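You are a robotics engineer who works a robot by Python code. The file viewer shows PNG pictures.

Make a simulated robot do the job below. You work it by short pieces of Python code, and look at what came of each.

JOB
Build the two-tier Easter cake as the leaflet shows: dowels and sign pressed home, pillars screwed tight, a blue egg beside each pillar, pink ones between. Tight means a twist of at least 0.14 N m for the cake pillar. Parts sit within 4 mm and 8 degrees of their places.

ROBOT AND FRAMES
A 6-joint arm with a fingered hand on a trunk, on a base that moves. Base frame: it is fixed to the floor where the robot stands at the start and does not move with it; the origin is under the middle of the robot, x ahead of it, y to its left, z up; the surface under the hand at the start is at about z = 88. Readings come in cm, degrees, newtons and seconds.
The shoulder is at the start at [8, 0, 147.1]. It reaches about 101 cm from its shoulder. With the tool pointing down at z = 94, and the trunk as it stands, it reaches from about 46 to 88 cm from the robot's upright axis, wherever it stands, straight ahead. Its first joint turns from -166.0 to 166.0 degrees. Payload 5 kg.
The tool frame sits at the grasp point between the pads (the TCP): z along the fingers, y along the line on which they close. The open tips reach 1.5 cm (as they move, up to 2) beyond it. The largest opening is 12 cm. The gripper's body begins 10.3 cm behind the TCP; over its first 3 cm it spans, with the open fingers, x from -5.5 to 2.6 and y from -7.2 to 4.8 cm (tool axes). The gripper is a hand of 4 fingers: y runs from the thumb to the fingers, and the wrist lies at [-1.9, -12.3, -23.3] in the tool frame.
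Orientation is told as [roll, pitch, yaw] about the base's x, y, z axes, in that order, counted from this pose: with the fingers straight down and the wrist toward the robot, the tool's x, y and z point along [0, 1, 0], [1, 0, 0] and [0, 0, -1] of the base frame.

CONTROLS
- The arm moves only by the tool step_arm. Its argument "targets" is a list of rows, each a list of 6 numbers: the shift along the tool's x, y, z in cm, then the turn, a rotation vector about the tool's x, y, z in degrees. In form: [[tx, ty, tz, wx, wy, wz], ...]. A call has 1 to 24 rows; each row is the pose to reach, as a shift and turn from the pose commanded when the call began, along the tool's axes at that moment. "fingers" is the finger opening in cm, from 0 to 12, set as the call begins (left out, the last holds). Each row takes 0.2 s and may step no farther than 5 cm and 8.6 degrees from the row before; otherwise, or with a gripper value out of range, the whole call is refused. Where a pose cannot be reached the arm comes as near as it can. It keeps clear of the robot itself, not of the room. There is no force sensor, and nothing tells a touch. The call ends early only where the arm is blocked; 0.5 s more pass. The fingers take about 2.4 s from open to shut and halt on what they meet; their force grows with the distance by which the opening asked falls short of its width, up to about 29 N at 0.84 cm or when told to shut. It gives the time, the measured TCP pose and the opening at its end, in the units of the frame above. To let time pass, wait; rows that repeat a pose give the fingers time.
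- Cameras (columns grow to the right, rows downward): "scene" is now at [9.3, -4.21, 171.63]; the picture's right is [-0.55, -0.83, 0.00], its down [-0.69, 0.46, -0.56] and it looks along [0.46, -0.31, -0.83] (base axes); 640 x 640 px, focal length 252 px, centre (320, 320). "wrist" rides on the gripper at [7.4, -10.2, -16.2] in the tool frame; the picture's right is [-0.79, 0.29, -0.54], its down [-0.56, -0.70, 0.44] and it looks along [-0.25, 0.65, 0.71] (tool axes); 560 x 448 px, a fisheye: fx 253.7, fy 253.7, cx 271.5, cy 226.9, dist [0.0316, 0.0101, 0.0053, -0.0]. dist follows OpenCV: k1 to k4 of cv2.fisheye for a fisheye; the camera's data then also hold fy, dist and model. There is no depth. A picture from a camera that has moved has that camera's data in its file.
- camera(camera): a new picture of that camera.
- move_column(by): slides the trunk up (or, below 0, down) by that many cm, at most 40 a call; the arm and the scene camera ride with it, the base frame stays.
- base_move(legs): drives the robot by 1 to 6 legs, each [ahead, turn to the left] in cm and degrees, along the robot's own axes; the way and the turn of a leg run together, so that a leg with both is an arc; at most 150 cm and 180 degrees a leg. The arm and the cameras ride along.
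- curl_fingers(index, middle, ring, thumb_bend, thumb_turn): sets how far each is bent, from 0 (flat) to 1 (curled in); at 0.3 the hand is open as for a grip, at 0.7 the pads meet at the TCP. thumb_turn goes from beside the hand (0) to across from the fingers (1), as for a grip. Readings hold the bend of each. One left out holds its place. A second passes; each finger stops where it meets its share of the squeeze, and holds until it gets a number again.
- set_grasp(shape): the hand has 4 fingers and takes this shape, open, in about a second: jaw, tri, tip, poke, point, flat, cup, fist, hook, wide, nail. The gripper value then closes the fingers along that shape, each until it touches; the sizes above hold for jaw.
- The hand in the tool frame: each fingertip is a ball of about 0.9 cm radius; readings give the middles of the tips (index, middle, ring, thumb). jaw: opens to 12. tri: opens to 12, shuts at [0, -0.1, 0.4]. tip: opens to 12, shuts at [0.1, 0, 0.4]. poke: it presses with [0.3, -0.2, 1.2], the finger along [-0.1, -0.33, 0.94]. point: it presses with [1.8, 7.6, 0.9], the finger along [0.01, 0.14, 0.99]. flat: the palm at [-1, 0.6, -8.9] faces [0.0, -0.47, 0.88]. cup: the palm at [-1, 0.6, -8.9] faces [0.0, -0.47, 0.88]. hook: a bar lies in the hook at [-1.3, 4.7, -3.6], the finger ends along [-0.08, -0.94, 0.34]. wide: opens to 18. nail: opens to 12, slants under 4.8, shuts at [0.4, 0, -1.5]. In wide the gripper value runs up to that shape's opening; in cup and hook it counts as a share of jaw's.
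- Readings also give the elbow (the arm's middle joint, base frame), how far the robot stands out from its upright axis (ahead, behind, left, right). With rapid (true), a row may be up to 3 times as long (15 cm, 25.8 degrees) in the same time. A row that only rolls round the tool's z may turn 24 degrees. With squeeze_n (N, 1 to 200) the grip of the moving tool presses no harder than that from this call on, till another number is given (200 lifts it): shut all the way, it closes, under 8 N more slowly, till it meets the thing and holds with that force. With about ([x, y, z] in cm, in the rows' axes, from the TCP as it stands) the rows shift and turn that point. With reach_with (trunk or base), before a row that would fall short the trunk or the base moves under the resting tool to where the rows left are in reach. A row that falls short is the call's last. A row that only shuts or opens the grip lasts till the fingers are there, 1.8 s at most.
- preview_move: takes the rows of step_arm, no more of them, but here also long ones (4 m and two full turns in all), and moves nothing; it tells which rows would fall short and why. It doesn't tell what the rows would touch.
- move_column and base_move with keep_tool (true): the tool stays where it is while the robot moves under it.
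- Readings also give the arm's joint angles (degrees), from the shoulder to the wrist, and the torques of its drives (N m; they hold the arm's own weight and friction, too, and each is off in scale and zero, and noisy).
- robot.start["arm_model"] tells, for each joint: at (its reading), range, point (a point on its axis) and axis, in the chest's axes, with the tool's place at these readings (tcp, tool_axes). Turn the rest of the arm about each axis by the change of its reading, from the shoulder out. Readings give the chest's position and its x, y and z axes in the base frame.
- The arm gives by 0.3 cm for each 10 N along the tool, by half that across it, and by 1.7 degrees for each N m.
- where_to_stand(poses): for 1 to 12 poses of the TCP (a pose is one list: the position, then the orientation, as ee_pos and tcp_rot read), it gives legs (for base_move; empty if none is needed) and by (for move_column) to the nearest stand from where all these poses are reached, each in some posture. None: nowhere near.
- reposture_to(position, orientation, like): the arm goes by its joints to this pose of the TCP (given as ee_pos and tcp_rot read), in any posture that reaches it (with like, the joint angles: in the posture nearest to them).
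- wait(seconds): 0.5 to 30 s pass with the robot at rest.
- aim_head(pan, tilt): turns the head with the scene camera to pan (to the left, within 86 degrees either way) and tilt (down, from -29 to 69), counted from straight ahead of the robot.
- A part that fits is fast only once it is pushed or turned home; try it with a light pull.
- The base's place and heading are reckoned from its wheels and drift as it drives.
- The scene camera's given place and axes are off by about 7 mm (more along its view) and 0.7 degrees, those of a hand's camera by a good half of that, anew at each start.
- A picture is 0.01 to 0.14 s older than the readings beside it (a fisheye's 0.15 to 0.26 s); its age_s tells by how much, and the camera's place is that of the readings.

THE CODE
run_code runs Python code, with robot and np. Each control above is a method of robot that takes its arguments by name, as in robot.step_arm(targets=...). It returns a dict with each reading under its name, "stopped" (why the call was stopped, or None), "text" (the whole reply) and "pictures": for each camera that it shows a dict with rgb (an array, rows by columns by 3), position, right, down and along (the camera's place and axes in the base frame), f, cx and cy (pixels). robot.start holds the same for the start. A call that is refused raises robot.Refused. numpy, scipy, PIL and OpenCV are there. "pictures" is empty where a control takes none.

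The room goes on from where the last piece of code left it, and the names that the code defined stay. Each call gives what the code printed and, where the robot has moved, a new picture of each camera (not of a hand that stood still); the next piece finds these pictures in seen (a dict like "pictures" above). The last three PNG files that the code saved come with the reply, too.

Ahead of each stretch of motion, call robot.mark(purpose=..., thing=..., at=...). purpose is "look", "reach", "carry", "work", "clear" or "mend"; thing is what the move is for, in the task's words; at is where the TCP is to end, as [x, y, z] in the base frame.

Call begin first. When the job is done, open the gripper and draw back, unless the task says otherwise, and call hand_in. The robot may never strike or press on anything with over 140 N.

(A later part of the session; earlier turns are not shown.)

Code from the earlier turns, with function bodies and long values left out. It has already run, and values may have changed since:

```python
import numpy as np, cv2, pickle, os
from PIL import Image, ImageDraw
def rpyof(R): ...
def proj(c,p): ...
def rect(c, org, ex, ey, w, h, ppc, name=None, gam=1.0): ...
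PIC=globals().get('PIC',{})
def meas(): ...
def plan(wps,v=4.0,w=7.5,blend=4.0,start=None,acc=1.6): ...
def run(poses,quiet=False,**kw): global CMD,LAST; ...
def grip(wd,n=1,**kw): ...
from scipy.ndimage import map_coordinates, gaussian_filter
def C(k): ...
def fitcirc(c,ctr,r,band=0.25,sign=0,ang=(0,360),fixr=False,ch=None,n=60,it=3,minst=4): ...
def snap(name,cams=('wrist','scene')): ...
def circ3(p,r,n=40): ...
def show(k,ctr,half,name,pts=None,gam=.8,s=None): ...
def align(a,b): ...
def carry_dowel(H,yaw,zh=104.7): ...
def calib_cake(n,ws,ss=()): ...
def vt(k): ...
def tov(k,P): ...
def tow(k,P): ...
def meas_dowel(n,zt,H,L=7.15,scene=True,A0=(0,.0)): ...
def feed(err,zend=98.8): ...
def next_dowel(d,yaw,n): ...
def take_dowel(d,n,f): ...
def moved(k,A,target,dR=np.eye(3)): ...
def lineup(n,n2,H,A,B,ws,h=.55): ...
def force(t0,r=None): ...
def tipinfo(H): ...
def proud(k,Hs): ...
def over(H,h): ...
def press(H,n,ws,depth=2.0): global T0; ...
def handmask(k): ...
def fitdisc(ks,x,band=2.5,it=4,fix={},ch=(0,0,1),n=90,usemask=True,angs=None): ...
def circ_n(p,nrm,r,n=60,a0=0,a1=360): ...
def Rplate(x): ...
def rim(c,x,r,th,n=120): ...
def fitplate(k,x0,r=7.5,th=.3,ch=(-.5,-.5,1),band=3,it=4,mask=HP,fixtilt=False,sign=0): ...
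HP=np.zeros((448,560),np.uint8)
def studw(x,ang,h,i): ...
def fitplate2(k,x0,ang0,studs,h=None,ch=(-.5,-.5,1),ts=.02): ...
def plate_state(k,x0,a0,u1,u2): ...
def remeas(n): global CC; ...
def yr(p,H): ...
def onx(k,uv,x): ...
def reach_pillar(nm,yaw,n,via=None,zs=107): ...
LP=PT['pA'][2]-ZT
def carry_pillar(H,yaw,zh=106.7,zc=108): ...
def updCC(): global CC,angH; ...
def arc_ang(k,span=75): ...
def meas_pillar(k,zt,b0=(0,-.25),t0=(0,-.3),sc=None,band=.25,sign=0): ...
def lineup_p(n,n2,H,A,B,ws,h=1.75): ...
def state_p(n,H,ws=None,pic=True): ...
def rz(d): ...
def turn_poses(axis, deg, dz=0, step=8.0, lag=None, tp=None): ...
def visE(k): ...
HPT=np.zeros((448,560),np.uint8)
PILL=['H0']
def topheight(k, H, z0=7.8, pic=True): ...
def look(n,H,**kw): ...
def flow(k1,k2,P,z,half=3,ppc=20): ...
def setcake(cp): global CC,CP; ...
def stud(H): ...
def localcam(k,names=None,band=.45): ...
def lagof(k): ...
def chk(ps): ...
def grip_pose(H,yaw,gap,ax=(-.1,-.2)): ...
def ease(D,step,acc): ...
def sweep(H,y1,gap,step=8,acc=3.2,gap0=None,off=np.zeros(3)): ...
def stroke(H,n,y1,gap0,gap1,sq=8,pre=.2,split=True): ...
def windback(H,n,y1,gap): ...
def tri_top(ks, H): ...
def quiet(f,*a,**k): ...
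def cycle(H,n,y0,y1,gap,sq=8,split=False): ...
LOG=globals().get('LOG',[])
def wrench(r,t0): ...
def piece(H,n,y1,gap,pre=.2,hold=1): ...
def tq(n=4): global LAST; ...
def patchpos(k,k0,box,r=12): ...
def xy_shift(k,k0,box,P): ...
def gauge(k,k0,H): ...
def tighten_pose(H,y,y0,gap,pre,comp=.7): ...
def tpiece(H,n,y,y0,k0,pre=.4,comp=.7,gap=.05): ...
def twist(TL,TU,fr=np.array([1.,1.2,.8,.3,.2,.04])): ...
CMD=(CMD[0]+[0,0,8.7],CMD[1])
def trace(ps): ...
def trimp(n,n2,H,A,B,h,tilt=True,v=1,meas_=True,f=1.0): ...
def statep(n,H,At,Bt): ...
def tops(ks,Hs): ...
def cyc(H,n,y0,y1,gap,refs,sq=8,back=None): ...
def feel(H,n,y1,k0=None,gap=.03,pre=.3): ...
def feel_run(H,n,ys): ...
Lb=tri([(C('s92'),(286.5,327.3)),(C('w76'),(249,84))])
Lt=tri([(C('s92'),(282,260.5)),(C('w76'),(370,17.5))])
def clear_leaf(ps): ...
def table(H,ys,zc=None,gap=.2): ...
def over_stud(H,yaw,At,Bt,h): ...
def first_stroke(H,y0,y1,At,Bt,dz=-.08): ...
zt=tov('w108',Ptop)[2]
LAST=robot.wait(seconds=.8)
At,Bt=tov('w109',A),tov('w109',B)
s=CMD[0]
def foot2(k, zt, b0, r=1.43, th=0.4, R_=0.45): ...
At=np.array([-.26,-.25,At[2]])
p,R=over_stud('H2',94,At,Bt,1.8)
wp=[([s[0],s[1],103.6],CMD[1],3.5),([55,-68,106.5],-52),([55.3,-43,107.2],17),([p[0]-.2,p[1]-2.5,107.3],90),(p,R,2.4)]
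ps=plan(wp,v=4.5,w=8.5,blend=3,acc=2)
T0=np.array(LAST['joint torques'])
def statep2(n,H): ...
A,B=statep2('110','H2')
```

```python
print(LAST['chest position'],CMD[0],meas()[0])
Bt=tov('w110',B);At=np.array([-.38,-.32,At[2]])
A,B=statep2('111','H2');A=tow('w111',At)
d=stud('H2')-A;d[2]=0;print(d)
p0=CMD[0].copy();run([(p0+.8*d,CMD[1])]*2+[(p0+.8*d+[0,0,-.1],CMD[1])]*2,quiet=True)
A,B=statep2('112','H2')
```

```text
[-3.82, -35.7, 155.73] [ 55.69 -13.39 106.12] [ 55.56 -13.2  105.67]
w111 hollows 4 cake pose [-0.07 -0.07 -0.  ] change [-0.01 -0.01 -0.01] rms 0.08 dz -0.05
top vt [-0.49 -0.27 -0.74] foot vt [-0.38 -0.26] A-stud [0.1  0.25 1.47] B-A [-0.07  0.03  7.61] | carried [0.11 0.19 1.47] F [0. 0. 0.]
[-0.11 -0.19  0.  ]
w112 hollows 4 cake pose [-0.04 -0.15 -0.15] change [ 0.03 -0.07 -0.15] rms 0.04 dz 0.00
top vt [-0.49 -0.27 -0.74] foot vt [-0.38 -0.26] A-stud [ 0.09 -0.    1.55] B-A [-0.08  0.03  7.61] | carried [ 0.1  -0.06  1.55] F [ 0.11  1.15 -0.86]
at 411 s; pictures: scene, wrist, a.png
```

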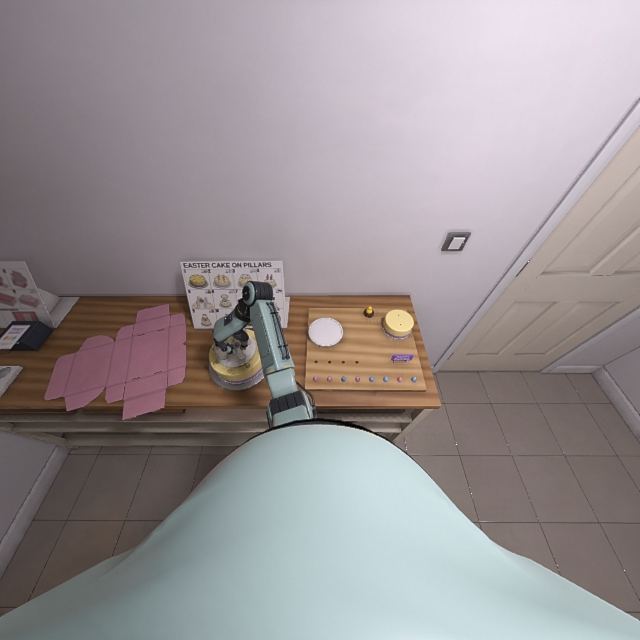

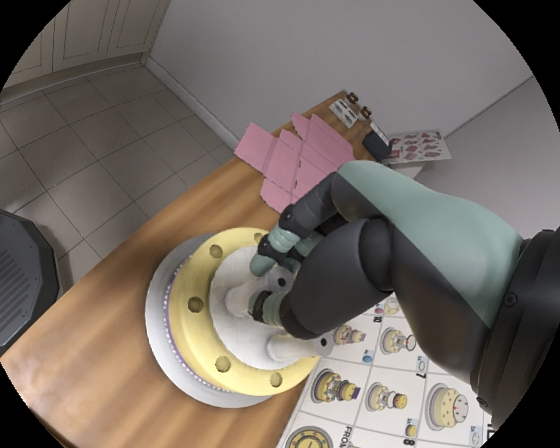

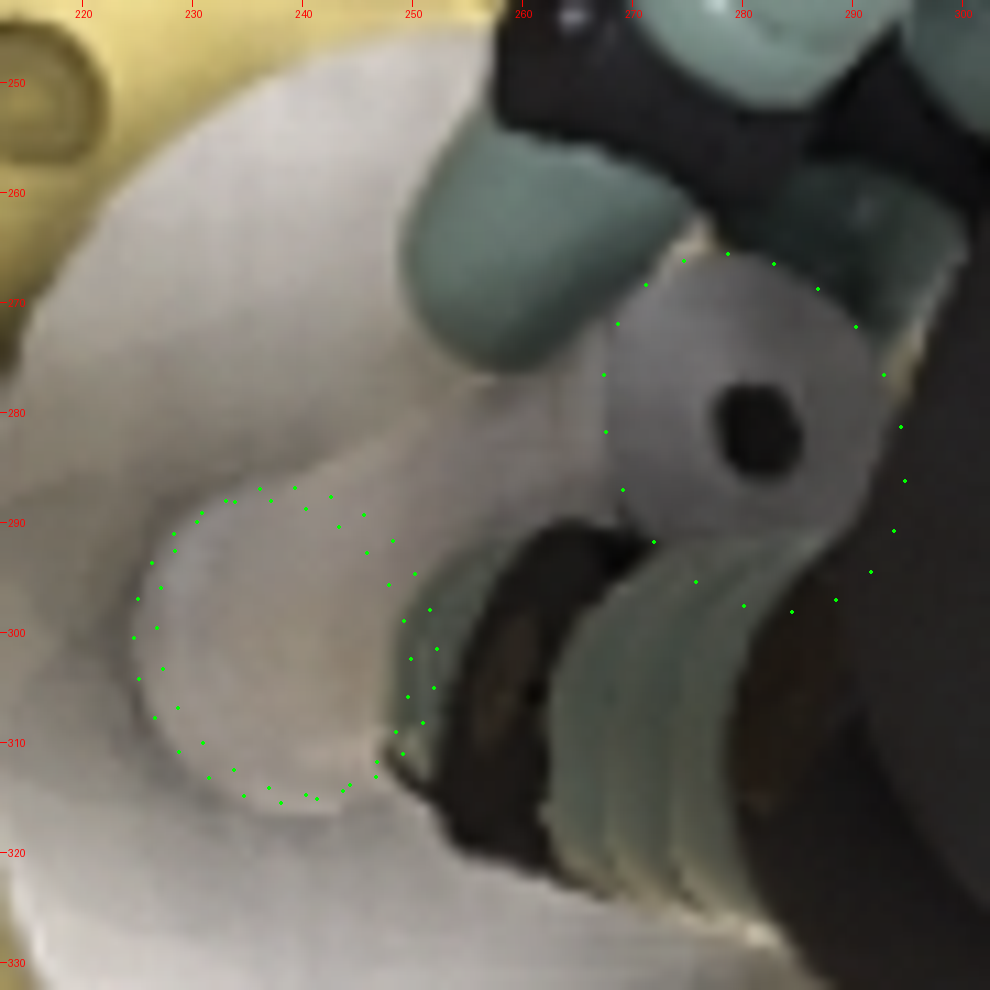

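```python
p0=CMD[0].copy();d=np.array([-.1,.04,0])
run([(p0+d+[0,0,-.15],CMD[1]),(p0+d+[0,0,-.45],CMD[1]),(p0+d+[0,0,-.8],CMD[1]),(p0+d+[0,0,-.8],CMD[1])],quiet=True)
A,B=statep2('113','H2')
```

```text
w113 hollows 4 cake pose [-0.   -0.05 -0.06] change [0.04 0.1  0.09] rms 0.05 dz -0.06
top vt [-0.52 -0.25 -0.74] foot vt [-0.38 -0.26] A-stud [-0.12 -0.04  1.06] B-A [-0.05  0.05  7.61] | carried [-0.12 -0.1   1.06] F [-0.61  0.07  3.58]
at 412 s; pictures: scene, wrist, a.png
```

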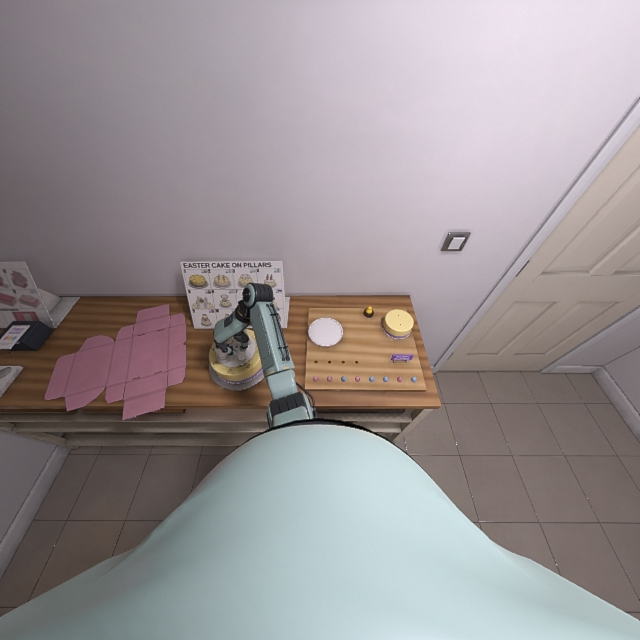

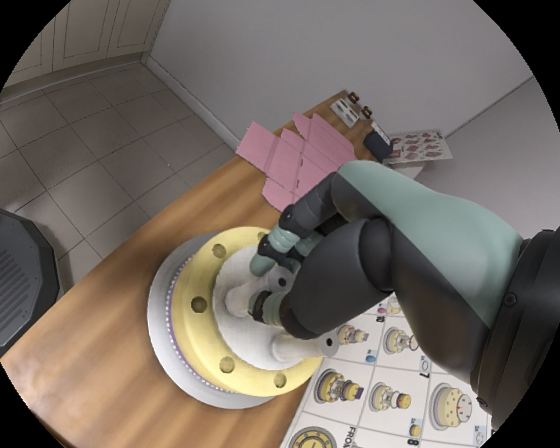

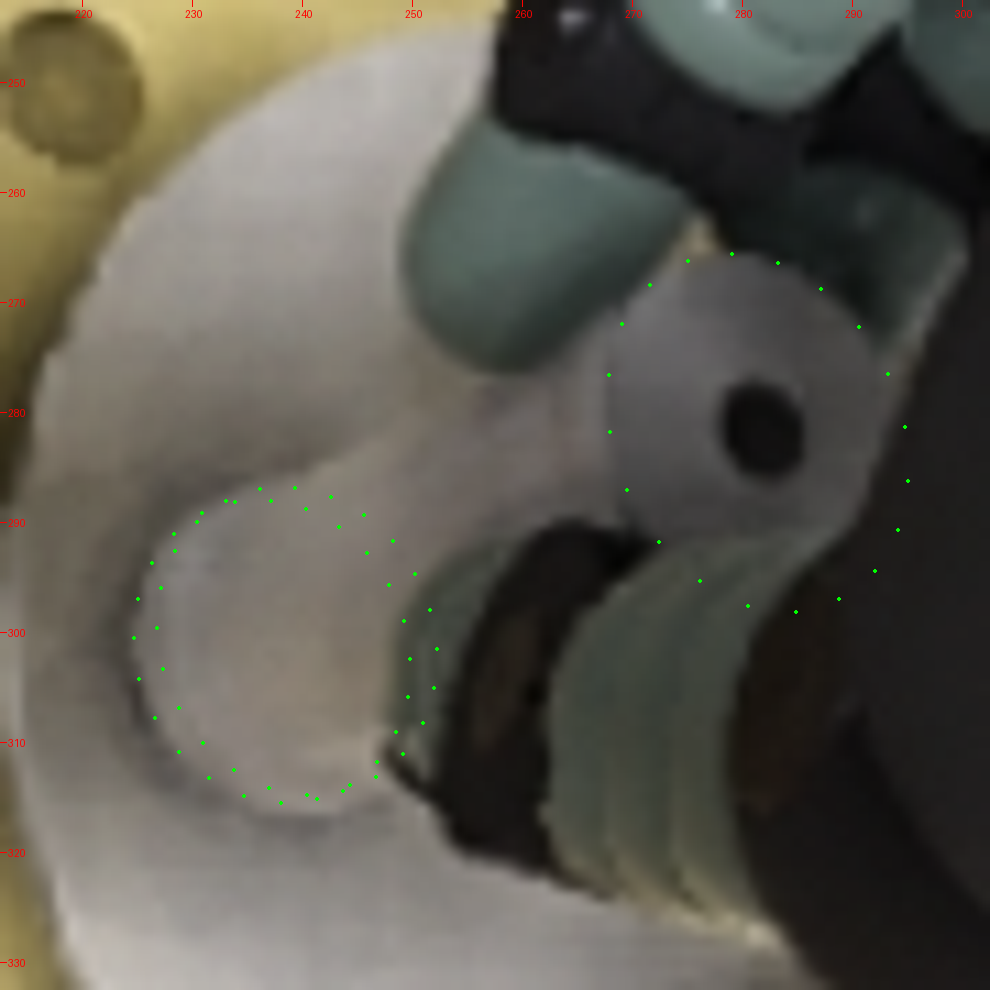

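```python
p0=CMD[0].copy();d=np.array([.13,.07,0])
run([(p0+.6*d+[0,0,.2],CMD[1]),(p0+d+[0,0,.2],CMD[1]),(p0+d+[0,0,.05],CMD[1]),(p0+d+[0,0,-.1],CMD[1]),(p0+d+[0,0,-.1],CMD[1])],quiet=True)
A,B=statep2('114','H2')
```

```text
w114 hollows 4 cake pose [-0.09  0.02 -0.05] change [-0.08  0.07  0.02] rms 0.06 dz 0.06
top vt [-0.55 -0.25 -0.74] foot vt [-0.35 -0.17] A-stud [0.07 0.03 0.78] B-A [ 0.02 -0.03  7.61] | carried [ 0.11 -0.11  0.78] F [ 0.23  0.62 -0.57]
at 413 s; pictures: scene, wrist, a.png
```

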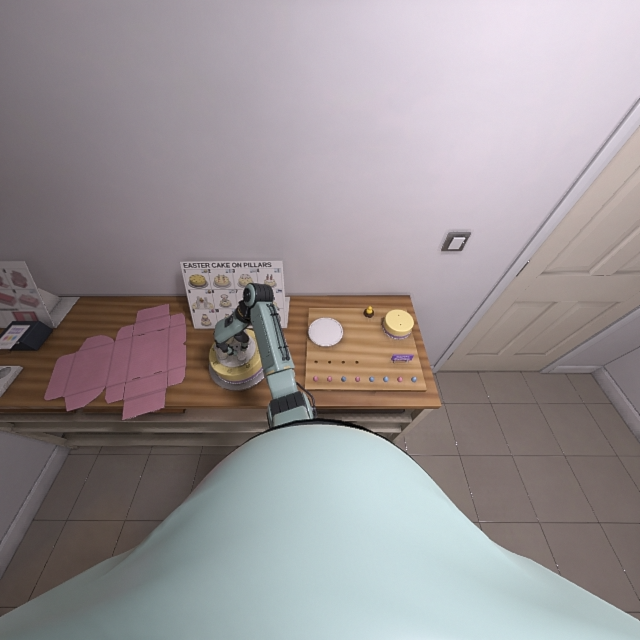

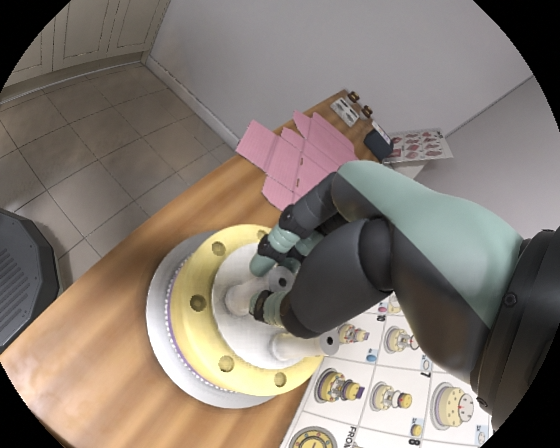

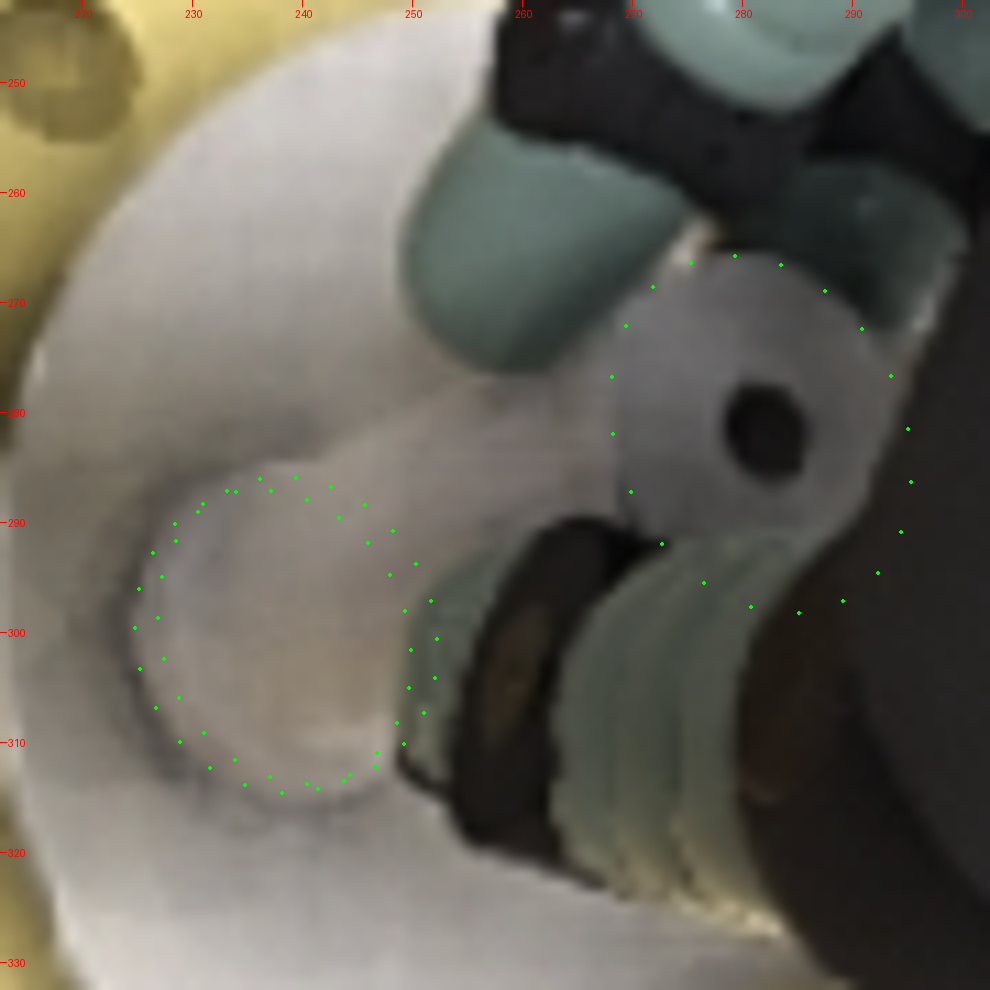

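```python
Bt=tov('w114',B);At=np.array([-.35,-.18,At[2]])
p0=CMD[0].copy();d=np.array([-.05,0,0])
run([(p0+d+[0,0,-.25],CMD[1]),(p0+d+[0,0,-.5],CMD[1]),(p0+d+[0,0,-.62],CMD[1]),(p0+d+[0,0,-.62],CMD[1])],quiet=True)
A,B=statep2('115','H2');print(CMD[0],rpyof(CMD[1]),over_stud('H2',94,At,Bt,.15)[0],rpyof(over_stud('H2',94,At,Bt,.15)[1]))
```

```text
w115 hollows 4 cake pose [ 0.01 -0.04  0.07] change [ 0.1  -0.06  0.12] rms 0.07 dz 0.01
top vt [-0.58 -0.19 -0.74] foot vt [-0.38 -0.21] A-stud [-0.02  0.09  0.17] B-A [0.01 0.08 7.61] | carried [-0.06  0.12  0.17] F [ 0.48  0.62 -0.48]
[ 55.58 -13.43 104.5 ] [-1.39  0.1  94.  ] [ 55.62 -13.45 104.47] [-1.48  0.54 93.99]
at 414 s; pictures: scene, wrist, a.png
```

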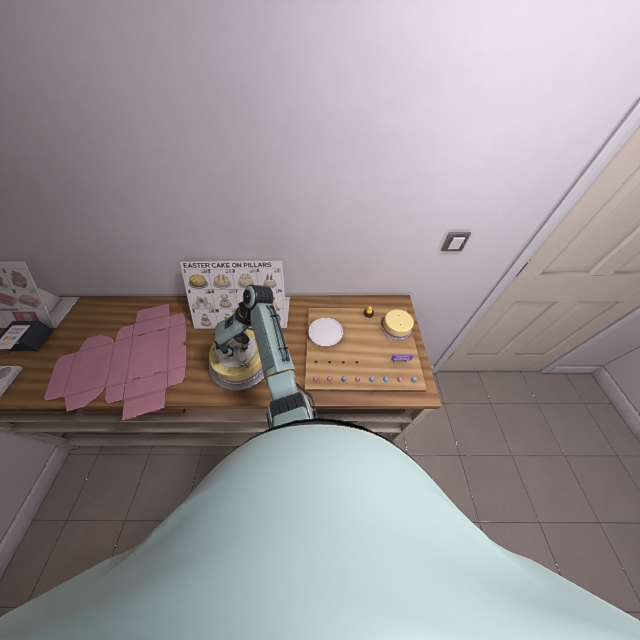

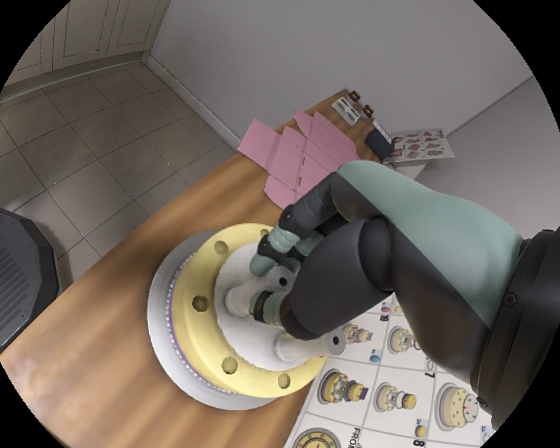

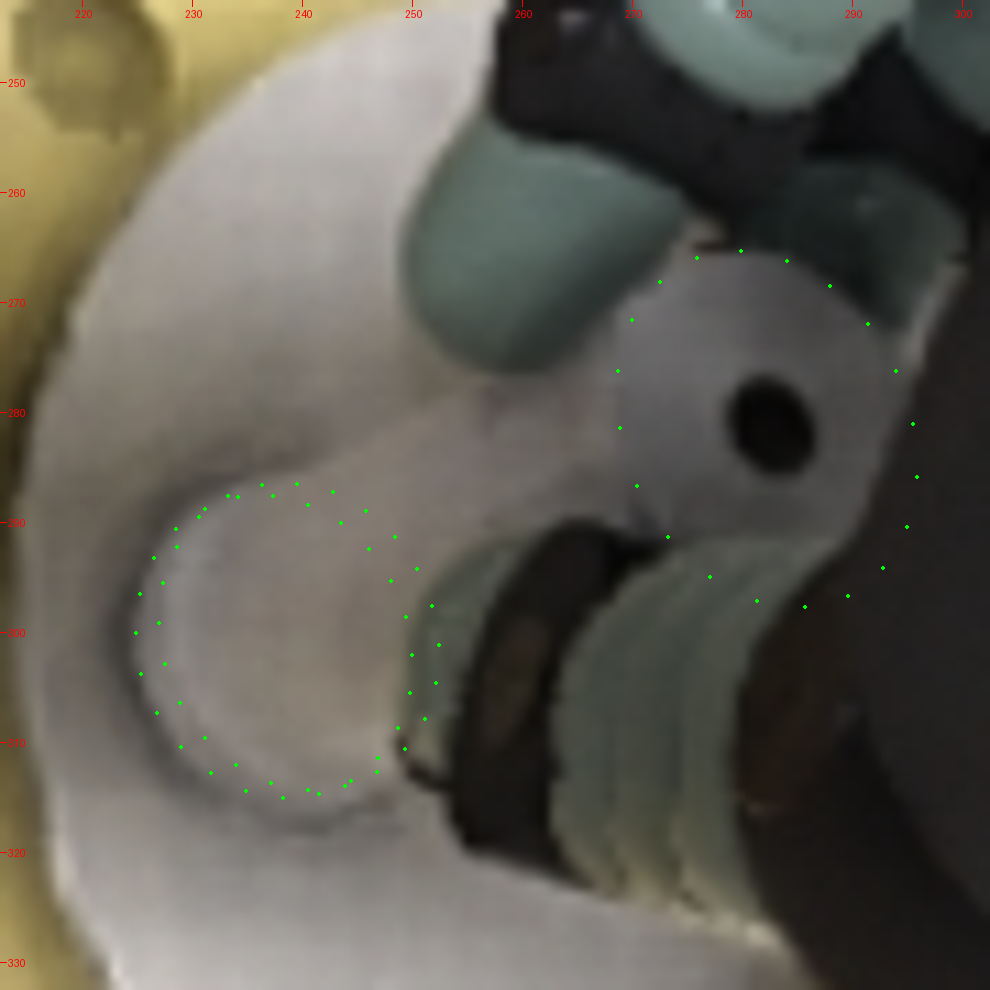

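```python
robot.mark(purpose="work",thing="pillar",at=[56.0,-13.4,104.1])
ps=first_stroke('H2',94,-64,At,Bt,dz=-.16);assert chk(ps)
run(ps);print(LAST['fingertips'],LAST['joint torques'])
grip(3.6,n=1,quiet=True);look('116a','H2')
zt=-.87
ps=sweep('H2',127,.32,step=15,acc=6);assert chk(ps);run(ps+ps[-1:],rapid=True,quiet=True);snap('116b',('wrist',));tops(['w116a','w116b'],['H2','H1','H0','H3'])
```

```text
h 0.18317933179754675 [-0.04  0.02  0.  ]
rows 22 err 0.00 step 9 margin 5 [ -43.   30.    0.   76.  -38. -110.   88.]
t 418.8 pos [56.34, -13.22, 104.22] rot [-1.5, 0.5, -63.9] w 1.41 q [-43.5, 29.3, 0.0, 76.6, -38.2, -109.9, 87.6] stop None
[[1.19, 0.9, 0.53], [-1.07, 1.67, 0.45], [-3.3, -0.49, -7.79], [-0.03, -1.93, 0.31]] [0.02, 20.81, -2.79, 8.15, -0.69, -0.15, -0.05]
w116a hollows 4 cake pose [-0.04  0.04 -0.14] change [-0.05  0.08 -0.21] rms 0.09 dz 0.06
  gap by sight 0.35 side px [-0.09 -0.19] r 0.35 | gap by hand -0.00 top vt [-0.69 -0.04 -0.72] tips [[1.17, 2.78, 0.47], [-1.12, 2.66, 0.46], [0.06, -2.9, 0.33]] tq [-1.19, -0.19, 0.03]
rows 15 err 0.00 step 17 margin 4 [ -21.   39.    0.   60.   36. -111. -104.]
H2 offset [-0.03  0.02] gap 0.372 res 0.2
H1 offset [-0.06 -0.02] gap 0.069 res 0.3
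H0 offset [-0.02 -0.06] gap 0.054 res 0.4
at 424 s; pictures: scene, wrist, a.png
```

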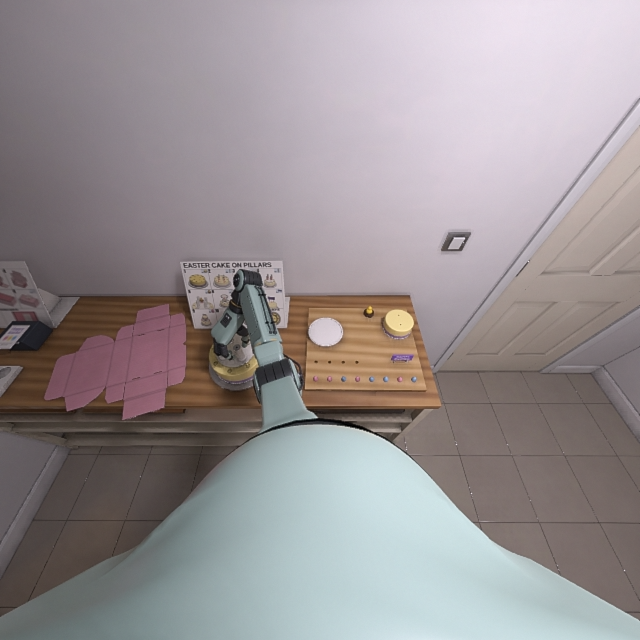

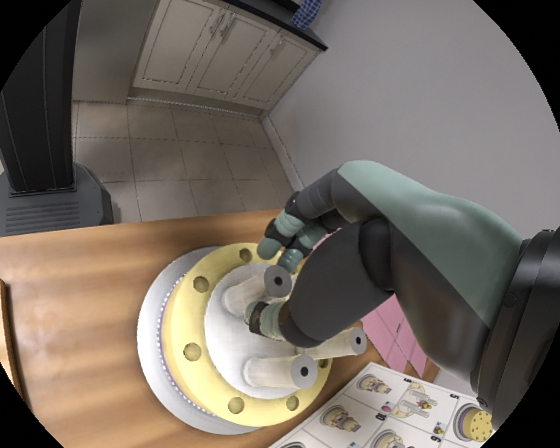

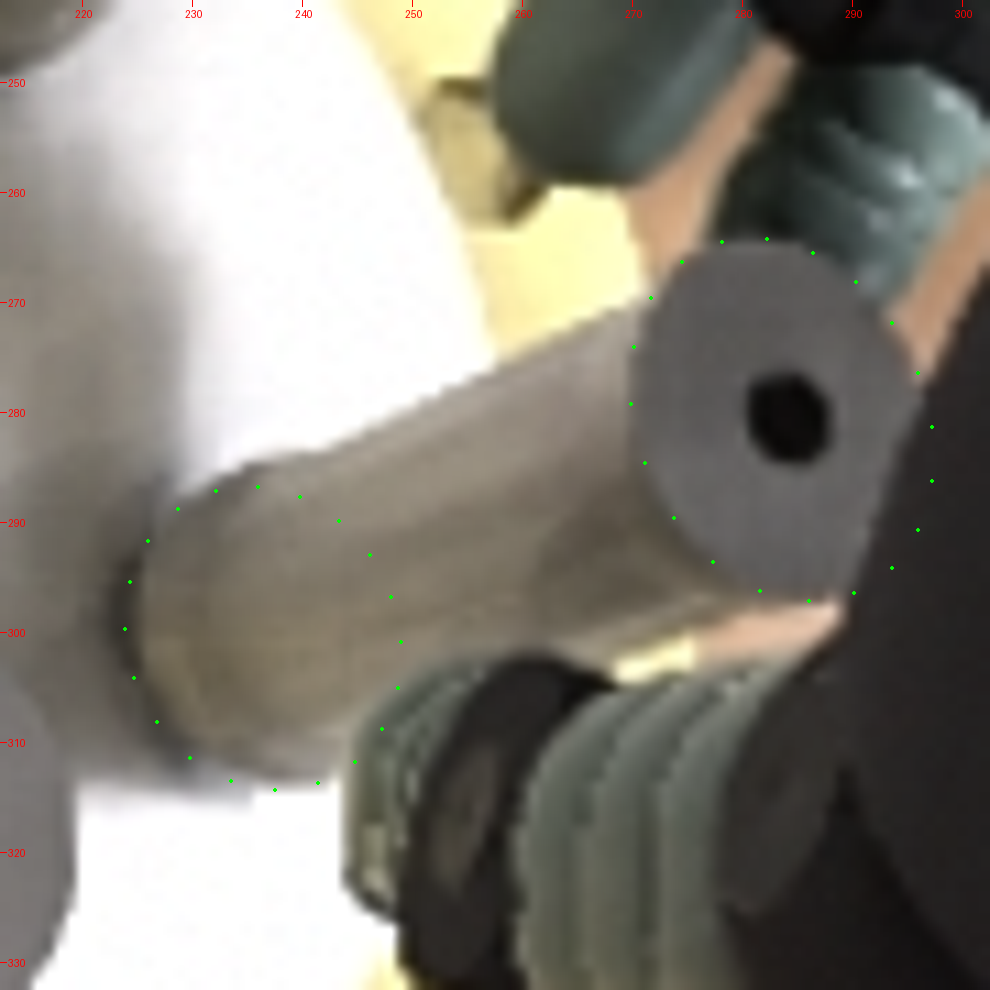

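```python
o=cyc('H2','117',127,-66,.32,['H1','H0'])
o=cyc('H2','118',127,-66,.253,['H1','H0'])
```

```text
rows 26 err 0.00 step 9 margin 5 [ -44.   29.    0.   78.  -39. -110.   90.]
[[1.22, 1.1, 0.42], [-1.12, 1.53, 0.37], [0.05, -2.05, 0.29]] [-1.0, -0.69, -0.25] [56.33, -13.55, 104.3]
H2 offset [ 0.03 -0.11] gap 0.298 res 0.0
H1 offset [ 0.02 -0.08] gap 0.058 res 0.2
H0 offset [-0.02 -0.1 ] gap 0.037 res 0.3
cake [ 0.04 -0.05 -0.29] expected 0.253
rows 26 err 0.00 step 9 margin 5 [ -44.   29.    0.   77.  -39. -110.   90.]
[[1.08, 1.55, 0.55], [-1.09, 1.81, 0.51], [0.03, -1.88, 0.31]] [-0.48, -0.44, -0.18] [56.37, -13.28, 104.12]
H2 offset [ 0.04 -0.11] gap 0.227 res 0.0
H1 offset [ 0.03 -0.09] gap 0.037 res 0.1
H0 offset [ 0.  -0.1] gap 0.024 res 0.0
cake [-0.02 -0.04  0.  ] expected 0.186
at 449 s; pictures: scene, wrist
```

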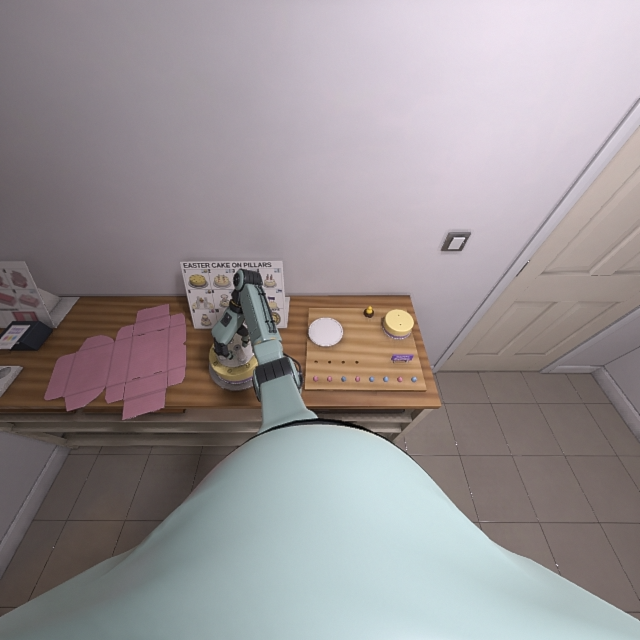

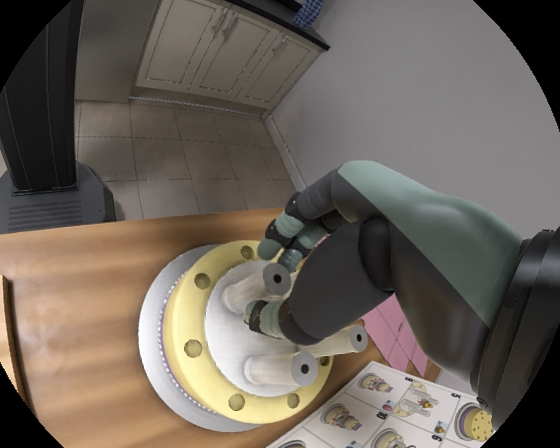

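```python
o=cyc('H2','119',127,-66,.186,['H1','H0'])
rel=o['H2']-np.mean([o[h] for h in o if h!='H2']);print(rel)
if rel>.09: o=cyc('H2','120',127,-66,.119,['H1','H0'])
```

```text
rows 26 err 0.00 step 9 margin 5 [ -44.   29.    0.   77.  -39. -110.   90.]
[[1.07, 1.52, 0.49], [-1.23, 1.45, 0.55], [-0.14, -2.05, 0.25]] [-0.79, -0.03, -0.01] [56.07, -13.4, 104.1]
H2 offset [0.07 0.08] gap 0.200 res 0.0
H1 offset [0.01 0.02] gap 0.090 res 0.1
H0 offset [ 0.06 -0.05] gap 0.027 res 0.2
cake [-0.05 -0.03  1.01] expected 0.119
0.14127119995924398
rows 26 err 0.00 step 9 margin 5 [ -44.   28.    0.   77.  -39. -110.   90.]
[[1.07, 1.49, 0.52], [-1.09, 1.77, 0.46], [0.03, -1.84, 0.29]] [-0.96, -0.41, -0.09] [56.15, -13.66, 103.98]
H2 offset [ 0.03 -0.12] gap 0.089 res 0.1
H1 offset [ 0.   -0.08] gap 0.045 res 0.1
H0 offset [-0.03 -0.1 ] gap 0.031 res 0.2
cake [ 0.05 -0.05  0.43] expected 0.052
at 473 s; pictures: scene, wrist
```

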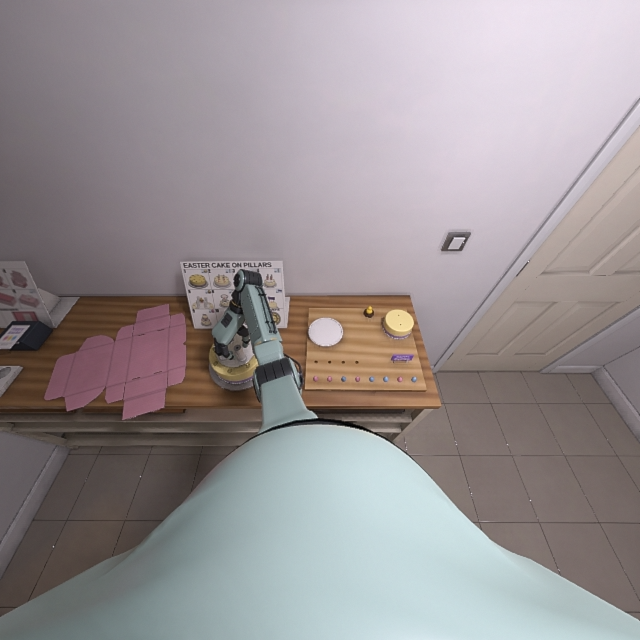

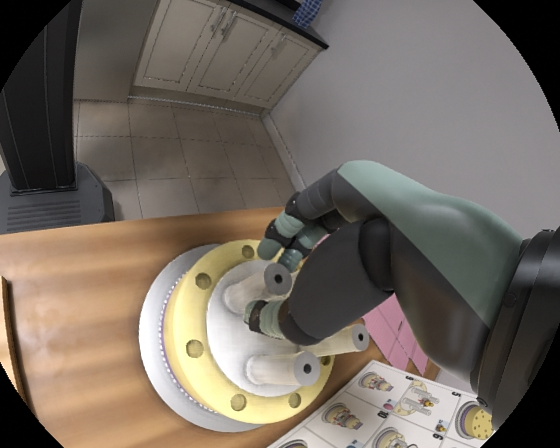

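```python
grip(0,squeeze_n=24,quiet=True)
y,k0=feel_run('H2','121',[-5,-33,-45]);print(y)
```

```text
121_0 [-0.1, -0.3, -5.1] tq [-0.18, 15.29, -2.49, 8.3, -0.62, 0.45, 0.01] tips [[1.24, 1.27, 0.39], [-1.23, 1.42, 0.49], [0.07, -1.9, 0.32]]
   thumb [-0. -0.] 1.00 index [-0.  0.] 1.00 top vt [-0.16 -0.23] lean [ 0.04 -0.08] plate [0.86 0.23 0.63] cake [ 0.03  0.05 -0.45]
121_1 [0.1, -0.4, -32.7] tq [-0.03, 17.42, -2.04, 8.44, -0.83, 0.34, 0.11] tips [[1.21, 1.2, 0.43], [-1.2, 1.54, 0.52], [-0.28, -1.85, 0.32]]
   thumb [-0.19  0.02] 0.89 index [-0.01 -0.04] 0.84 top vt [-0.26 -0.22] lean [-0.04  0.04] plate [0.83 0.15 0.03] cake [ 0.04 -0.05 -1.14]
-33
at 480 s; pictures: scene, wrist
```

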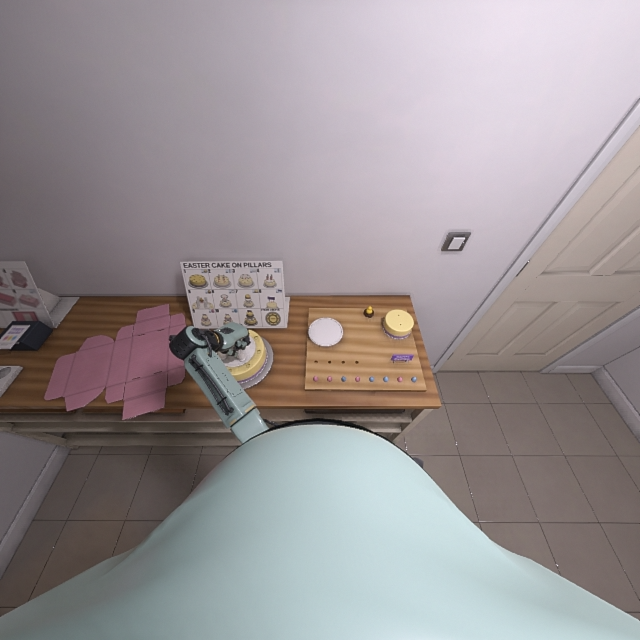

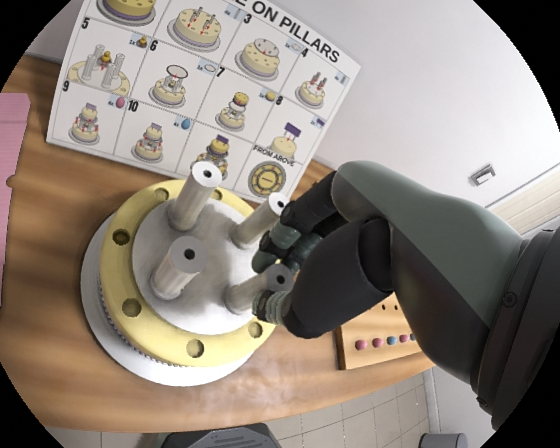

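```python
tpiece('H2','122',-50,-30,k0,pre=.35,gap=.03)
TL=(tq(2)*2+np.array(LOG[-1][2]['joint torques']))/3
```

```text
122 [0.0, -0.4, -49.6] tq [-0.72, 18.98, -2.36, 6.92, -0.5, 0.04, 0.26] tips [[1.08, 1.14, 0.41], [-1.2, 1.54, 0.52], [-0.28, -1.85, 0.32]]
   thumb [-0.22  0.03] 0.86 index [-0.03 -0.08] 0.82 top vt [-0.27 -0.19] lean [-0.01  0.07] plate [ 0.79  0.34 -0.22] cake [ 0.1   0.03 -0.71]
mean [ 0.1  18.31 -2.4   7.87 -0.26  0.2   0.38] sd [0.49 0.31 0.35 0.91 0.03 0.11 0.05]
at 483 s; pictures: scene, wrist
```

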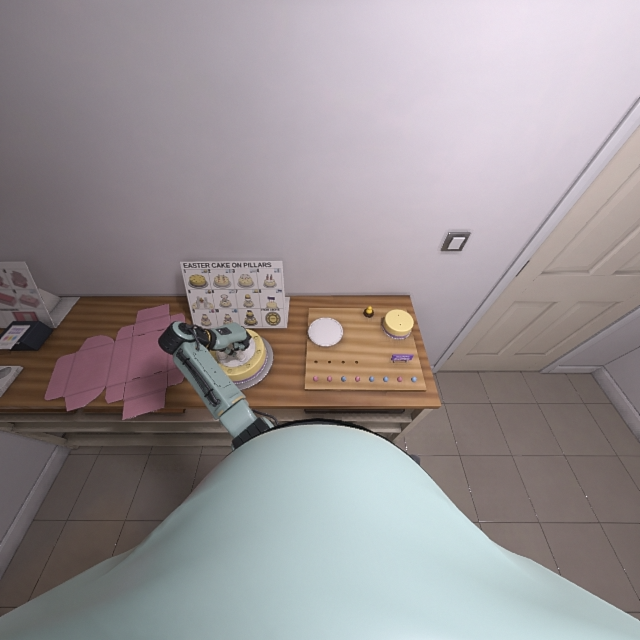

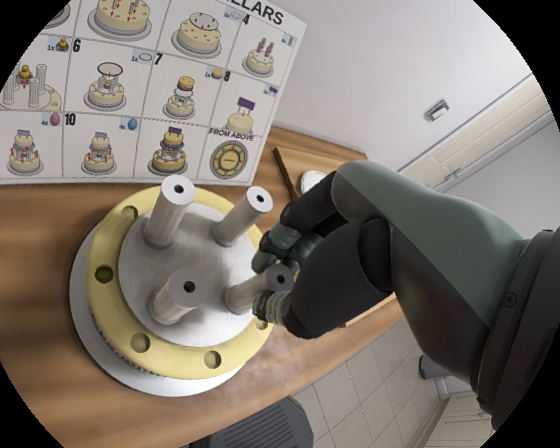

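```python
robot.mark(purpose="clear",thing="pillar",at=[float(v) for v in CMD[0]])
grip(3.6,n=2,quiet=True);TU=np.array(LAST['joint torques'])
_,o=quiet(twist,TL,TU);print(o.split('\n')[0])
PILL.append('H2');snap('123');localcam('w123');tops(['w120b','w123'],['H2','H1','H0','H3'])
ex=Lt[0]-Lb[0];HL=np.linalg.norm(ex);eu=ex/HL;el=np.array([np.cos(np.radians(82.2)),np.sin(np.radians(82.2)),0]);print(HL,eu@el)
WL=44
org=Lt[0]+el*WL
ims=[rect(C(k),org,-el,-eu,WL+1,HL+1,16) for k in ['w72','w90','w75','w92']]
Image.fromarray(np.vstack([np.hstack(ims[:2]),np.hstack(ims[2:])])).save('a.png')
```

```text
dt [-0.79 -2.07 -1.05  0.97 -0.07  0.41] F [ 2.02 -1.97  4.68] M [0.   0.   0.51] sd [0.96 1.36 1.86 0.03 0.03 0.08]
w123 hollows 4 cake pose [-0.    0.14 -0.06] change [-0.1   0.11  0.65] rms 0.06 dz 0.03
H2 offset [ 0.03 -0.02] gap -0.033 res 0.1
H1 offset [ 0.01 -0.05] gap 0.007 res 0.0
H0 offset [ 0.02 -0.07] gap 0.023 res 0.6
29.895387294340757 0.009350401766870128
at 484 s; pictures: scene, wrist, a.png
```

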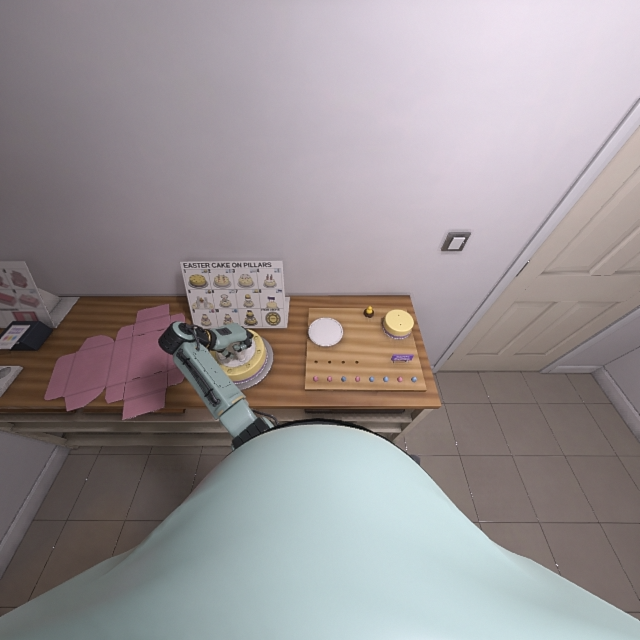

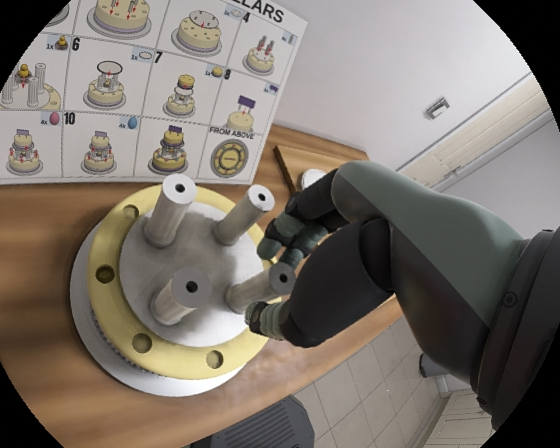

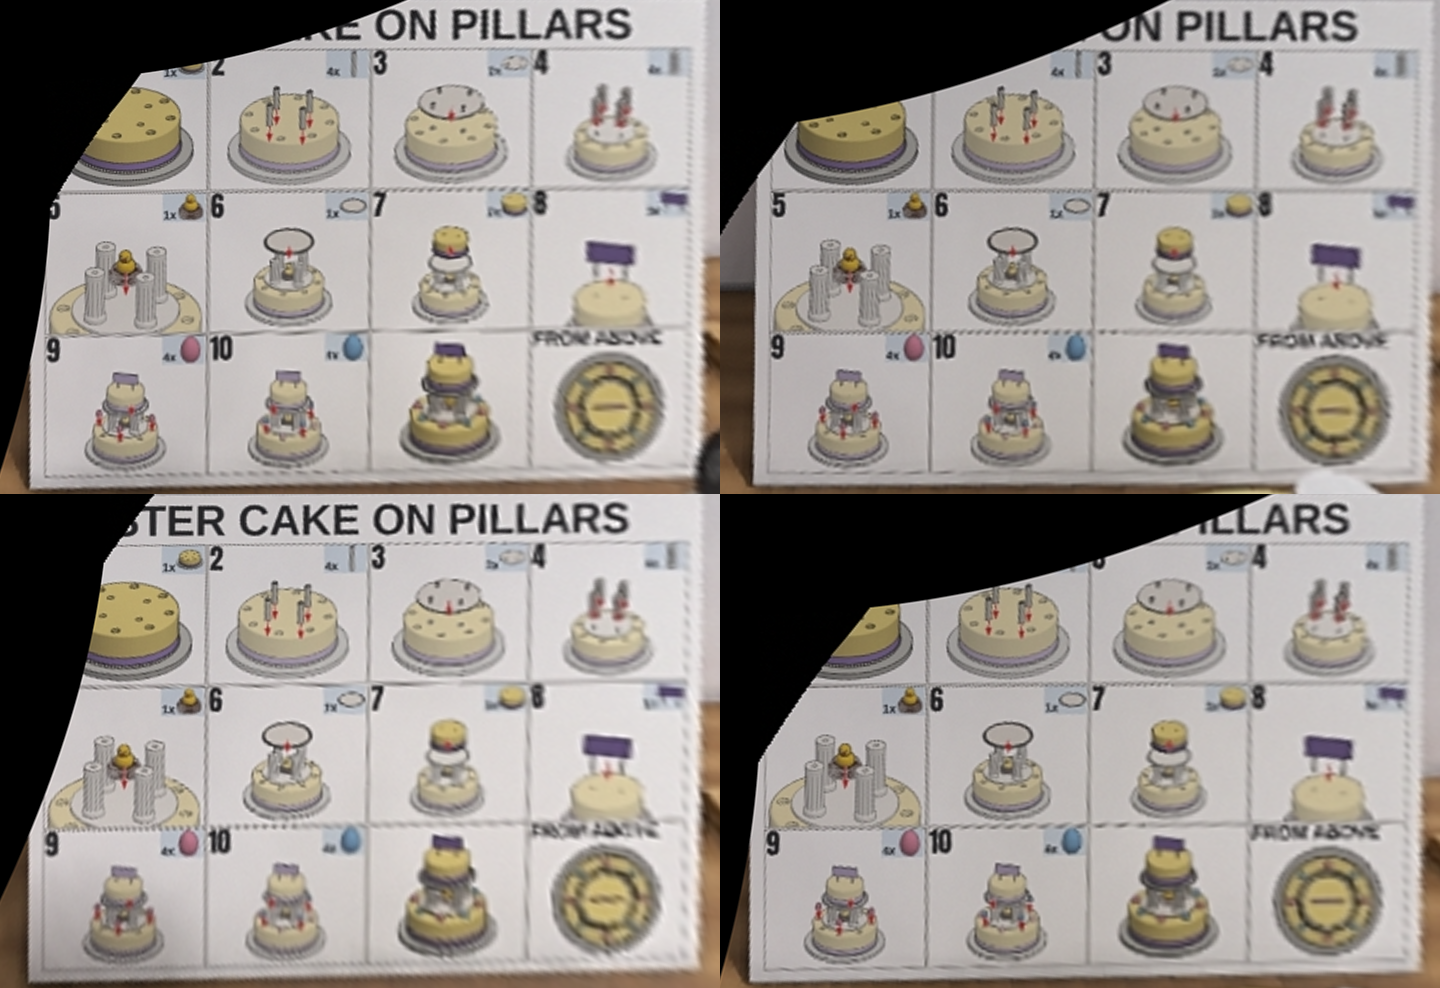

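```python
def panel(col,row,ppc=44,N=25,ref='w72'):
    x0=2.9+col*10.1;y0=3.1+row*8.85;o=org-el*x0-eu*y0;w,h=10.1,8.85
    cor=np.array([o,o-el*w,o-eu*h,o-el*w-eu*h,o-el*w/2-eu*h/2]);cand=[]
    for k in PIC:
        if k[0]!='w': continue
        c=C(k);uv=proj(c,cor)
        if uv.min()<2 or uv[:,0].max()>557 or uv[:,1].max()>445: continue
        if np.hypot(uv[:,0]-271,uv[:,1]-227).max()>300: continue
        if (HP|HPT)[uv[:,1].astype(int),uv[:,0].astype(int)].any() if HP.dtype==bool else (HP+HPT)[uv[:,1].astype(int),uv[:,0].astype(int)].any(): continue
        J_=np.array([uv[1]-uv[0],uv[2]-uv[0]]);cand.append((np.linalg.svd(J_)[1][1],k))
    cand.sort(reverse=True);R0_=rect(C(ref),o,-el,-eu,w,h,ppc).astype(np.float32);g0=cv2.GaussianBlur(R0_.mean(2),(0,0),2);acc=[];used=[]
    for s_,k in cand[:N*2]:
        a=rect(C(k),o,-el,-eu,w,h,ppc).astype(np.float32);M=np.eye(2,3,dtype=np.float32)
        try:
            _,M=cv2.findTransformECC(cv2.GaussianBlur(g0,(0,0),6),cv2.GaussianBlur(a.mean(2),(0,0),6),M,cv2.MOTION_TRANSLATION)
            cc,M=cv2.findTransformECC(g0,cv2.GaussianBlur(a.mean(2),(0,0),2),M,cv2.MOTION_AFFINE)
        except Exception: continue
        if cc<.9: continue
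        a=cv2.warpAffine(a,M,a.shape[1::-1],flags=cv2.INTER_CUBIC|cv2.WARP_INVERSE_MAP,borderMode=cv2.BORDER_REPLICATE)
        acc.append(a/np.percentile(a,70,axis=(0,1))*215);used.append(k)
        if len(acc)>=N: break
    m=np.mean(acc,0);m=m+1.6*(m-cv2.GaussianBlur(m,(0,0),3.5));print(col,row,len(acc),cand[0]);return np.clip(m,0,255).astype(np.uint8)
P=[panel(*a) for a in [(0,1),(1,1),(2,1),(3,1),(2,2),(3,2)]]
Image.fromarray(np.vstack([np.hstack(P[:3]),np.hstack(P[3:])])).save('a.png')
P2=[panel(*a,ppc=60) for a in [(0,2),(1,2)]]
Image.fromarray(np.hstack(P2)).save('b.png')
ims=[np.array(show(k,[76,-67.9,92],h,None,s=s_)) for k,h,s_ in [('w107',40,6),('w94',40,6),('w84',20,12)]]
Image.fromarray(np.hstack([cv2.resize(a,(480,480)) for a in ims])).save('c.png')
```

```text
0 1 25 (np.float64(83.8631188412949), 'w70')
1 1 25 (np.float64(98.674461190056), 'w63a')
2 1 25 (np.float64(90.22375187485333), 'w104_2')
3 1 25 (np.float64(81.53053211078468), 'w102a')
2 2 25 (np.float64(67.15205834767872), 'w106')
3 2 25 (np.float64(75.87962679581004), 'w5')
0 2 25 (np.float64(71.53995560718229), 'w72')
1 2 25 (np.float64(71.26667658701571), 'w116a')
at 484 s; pictures: a.png, b.png, c.png
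```

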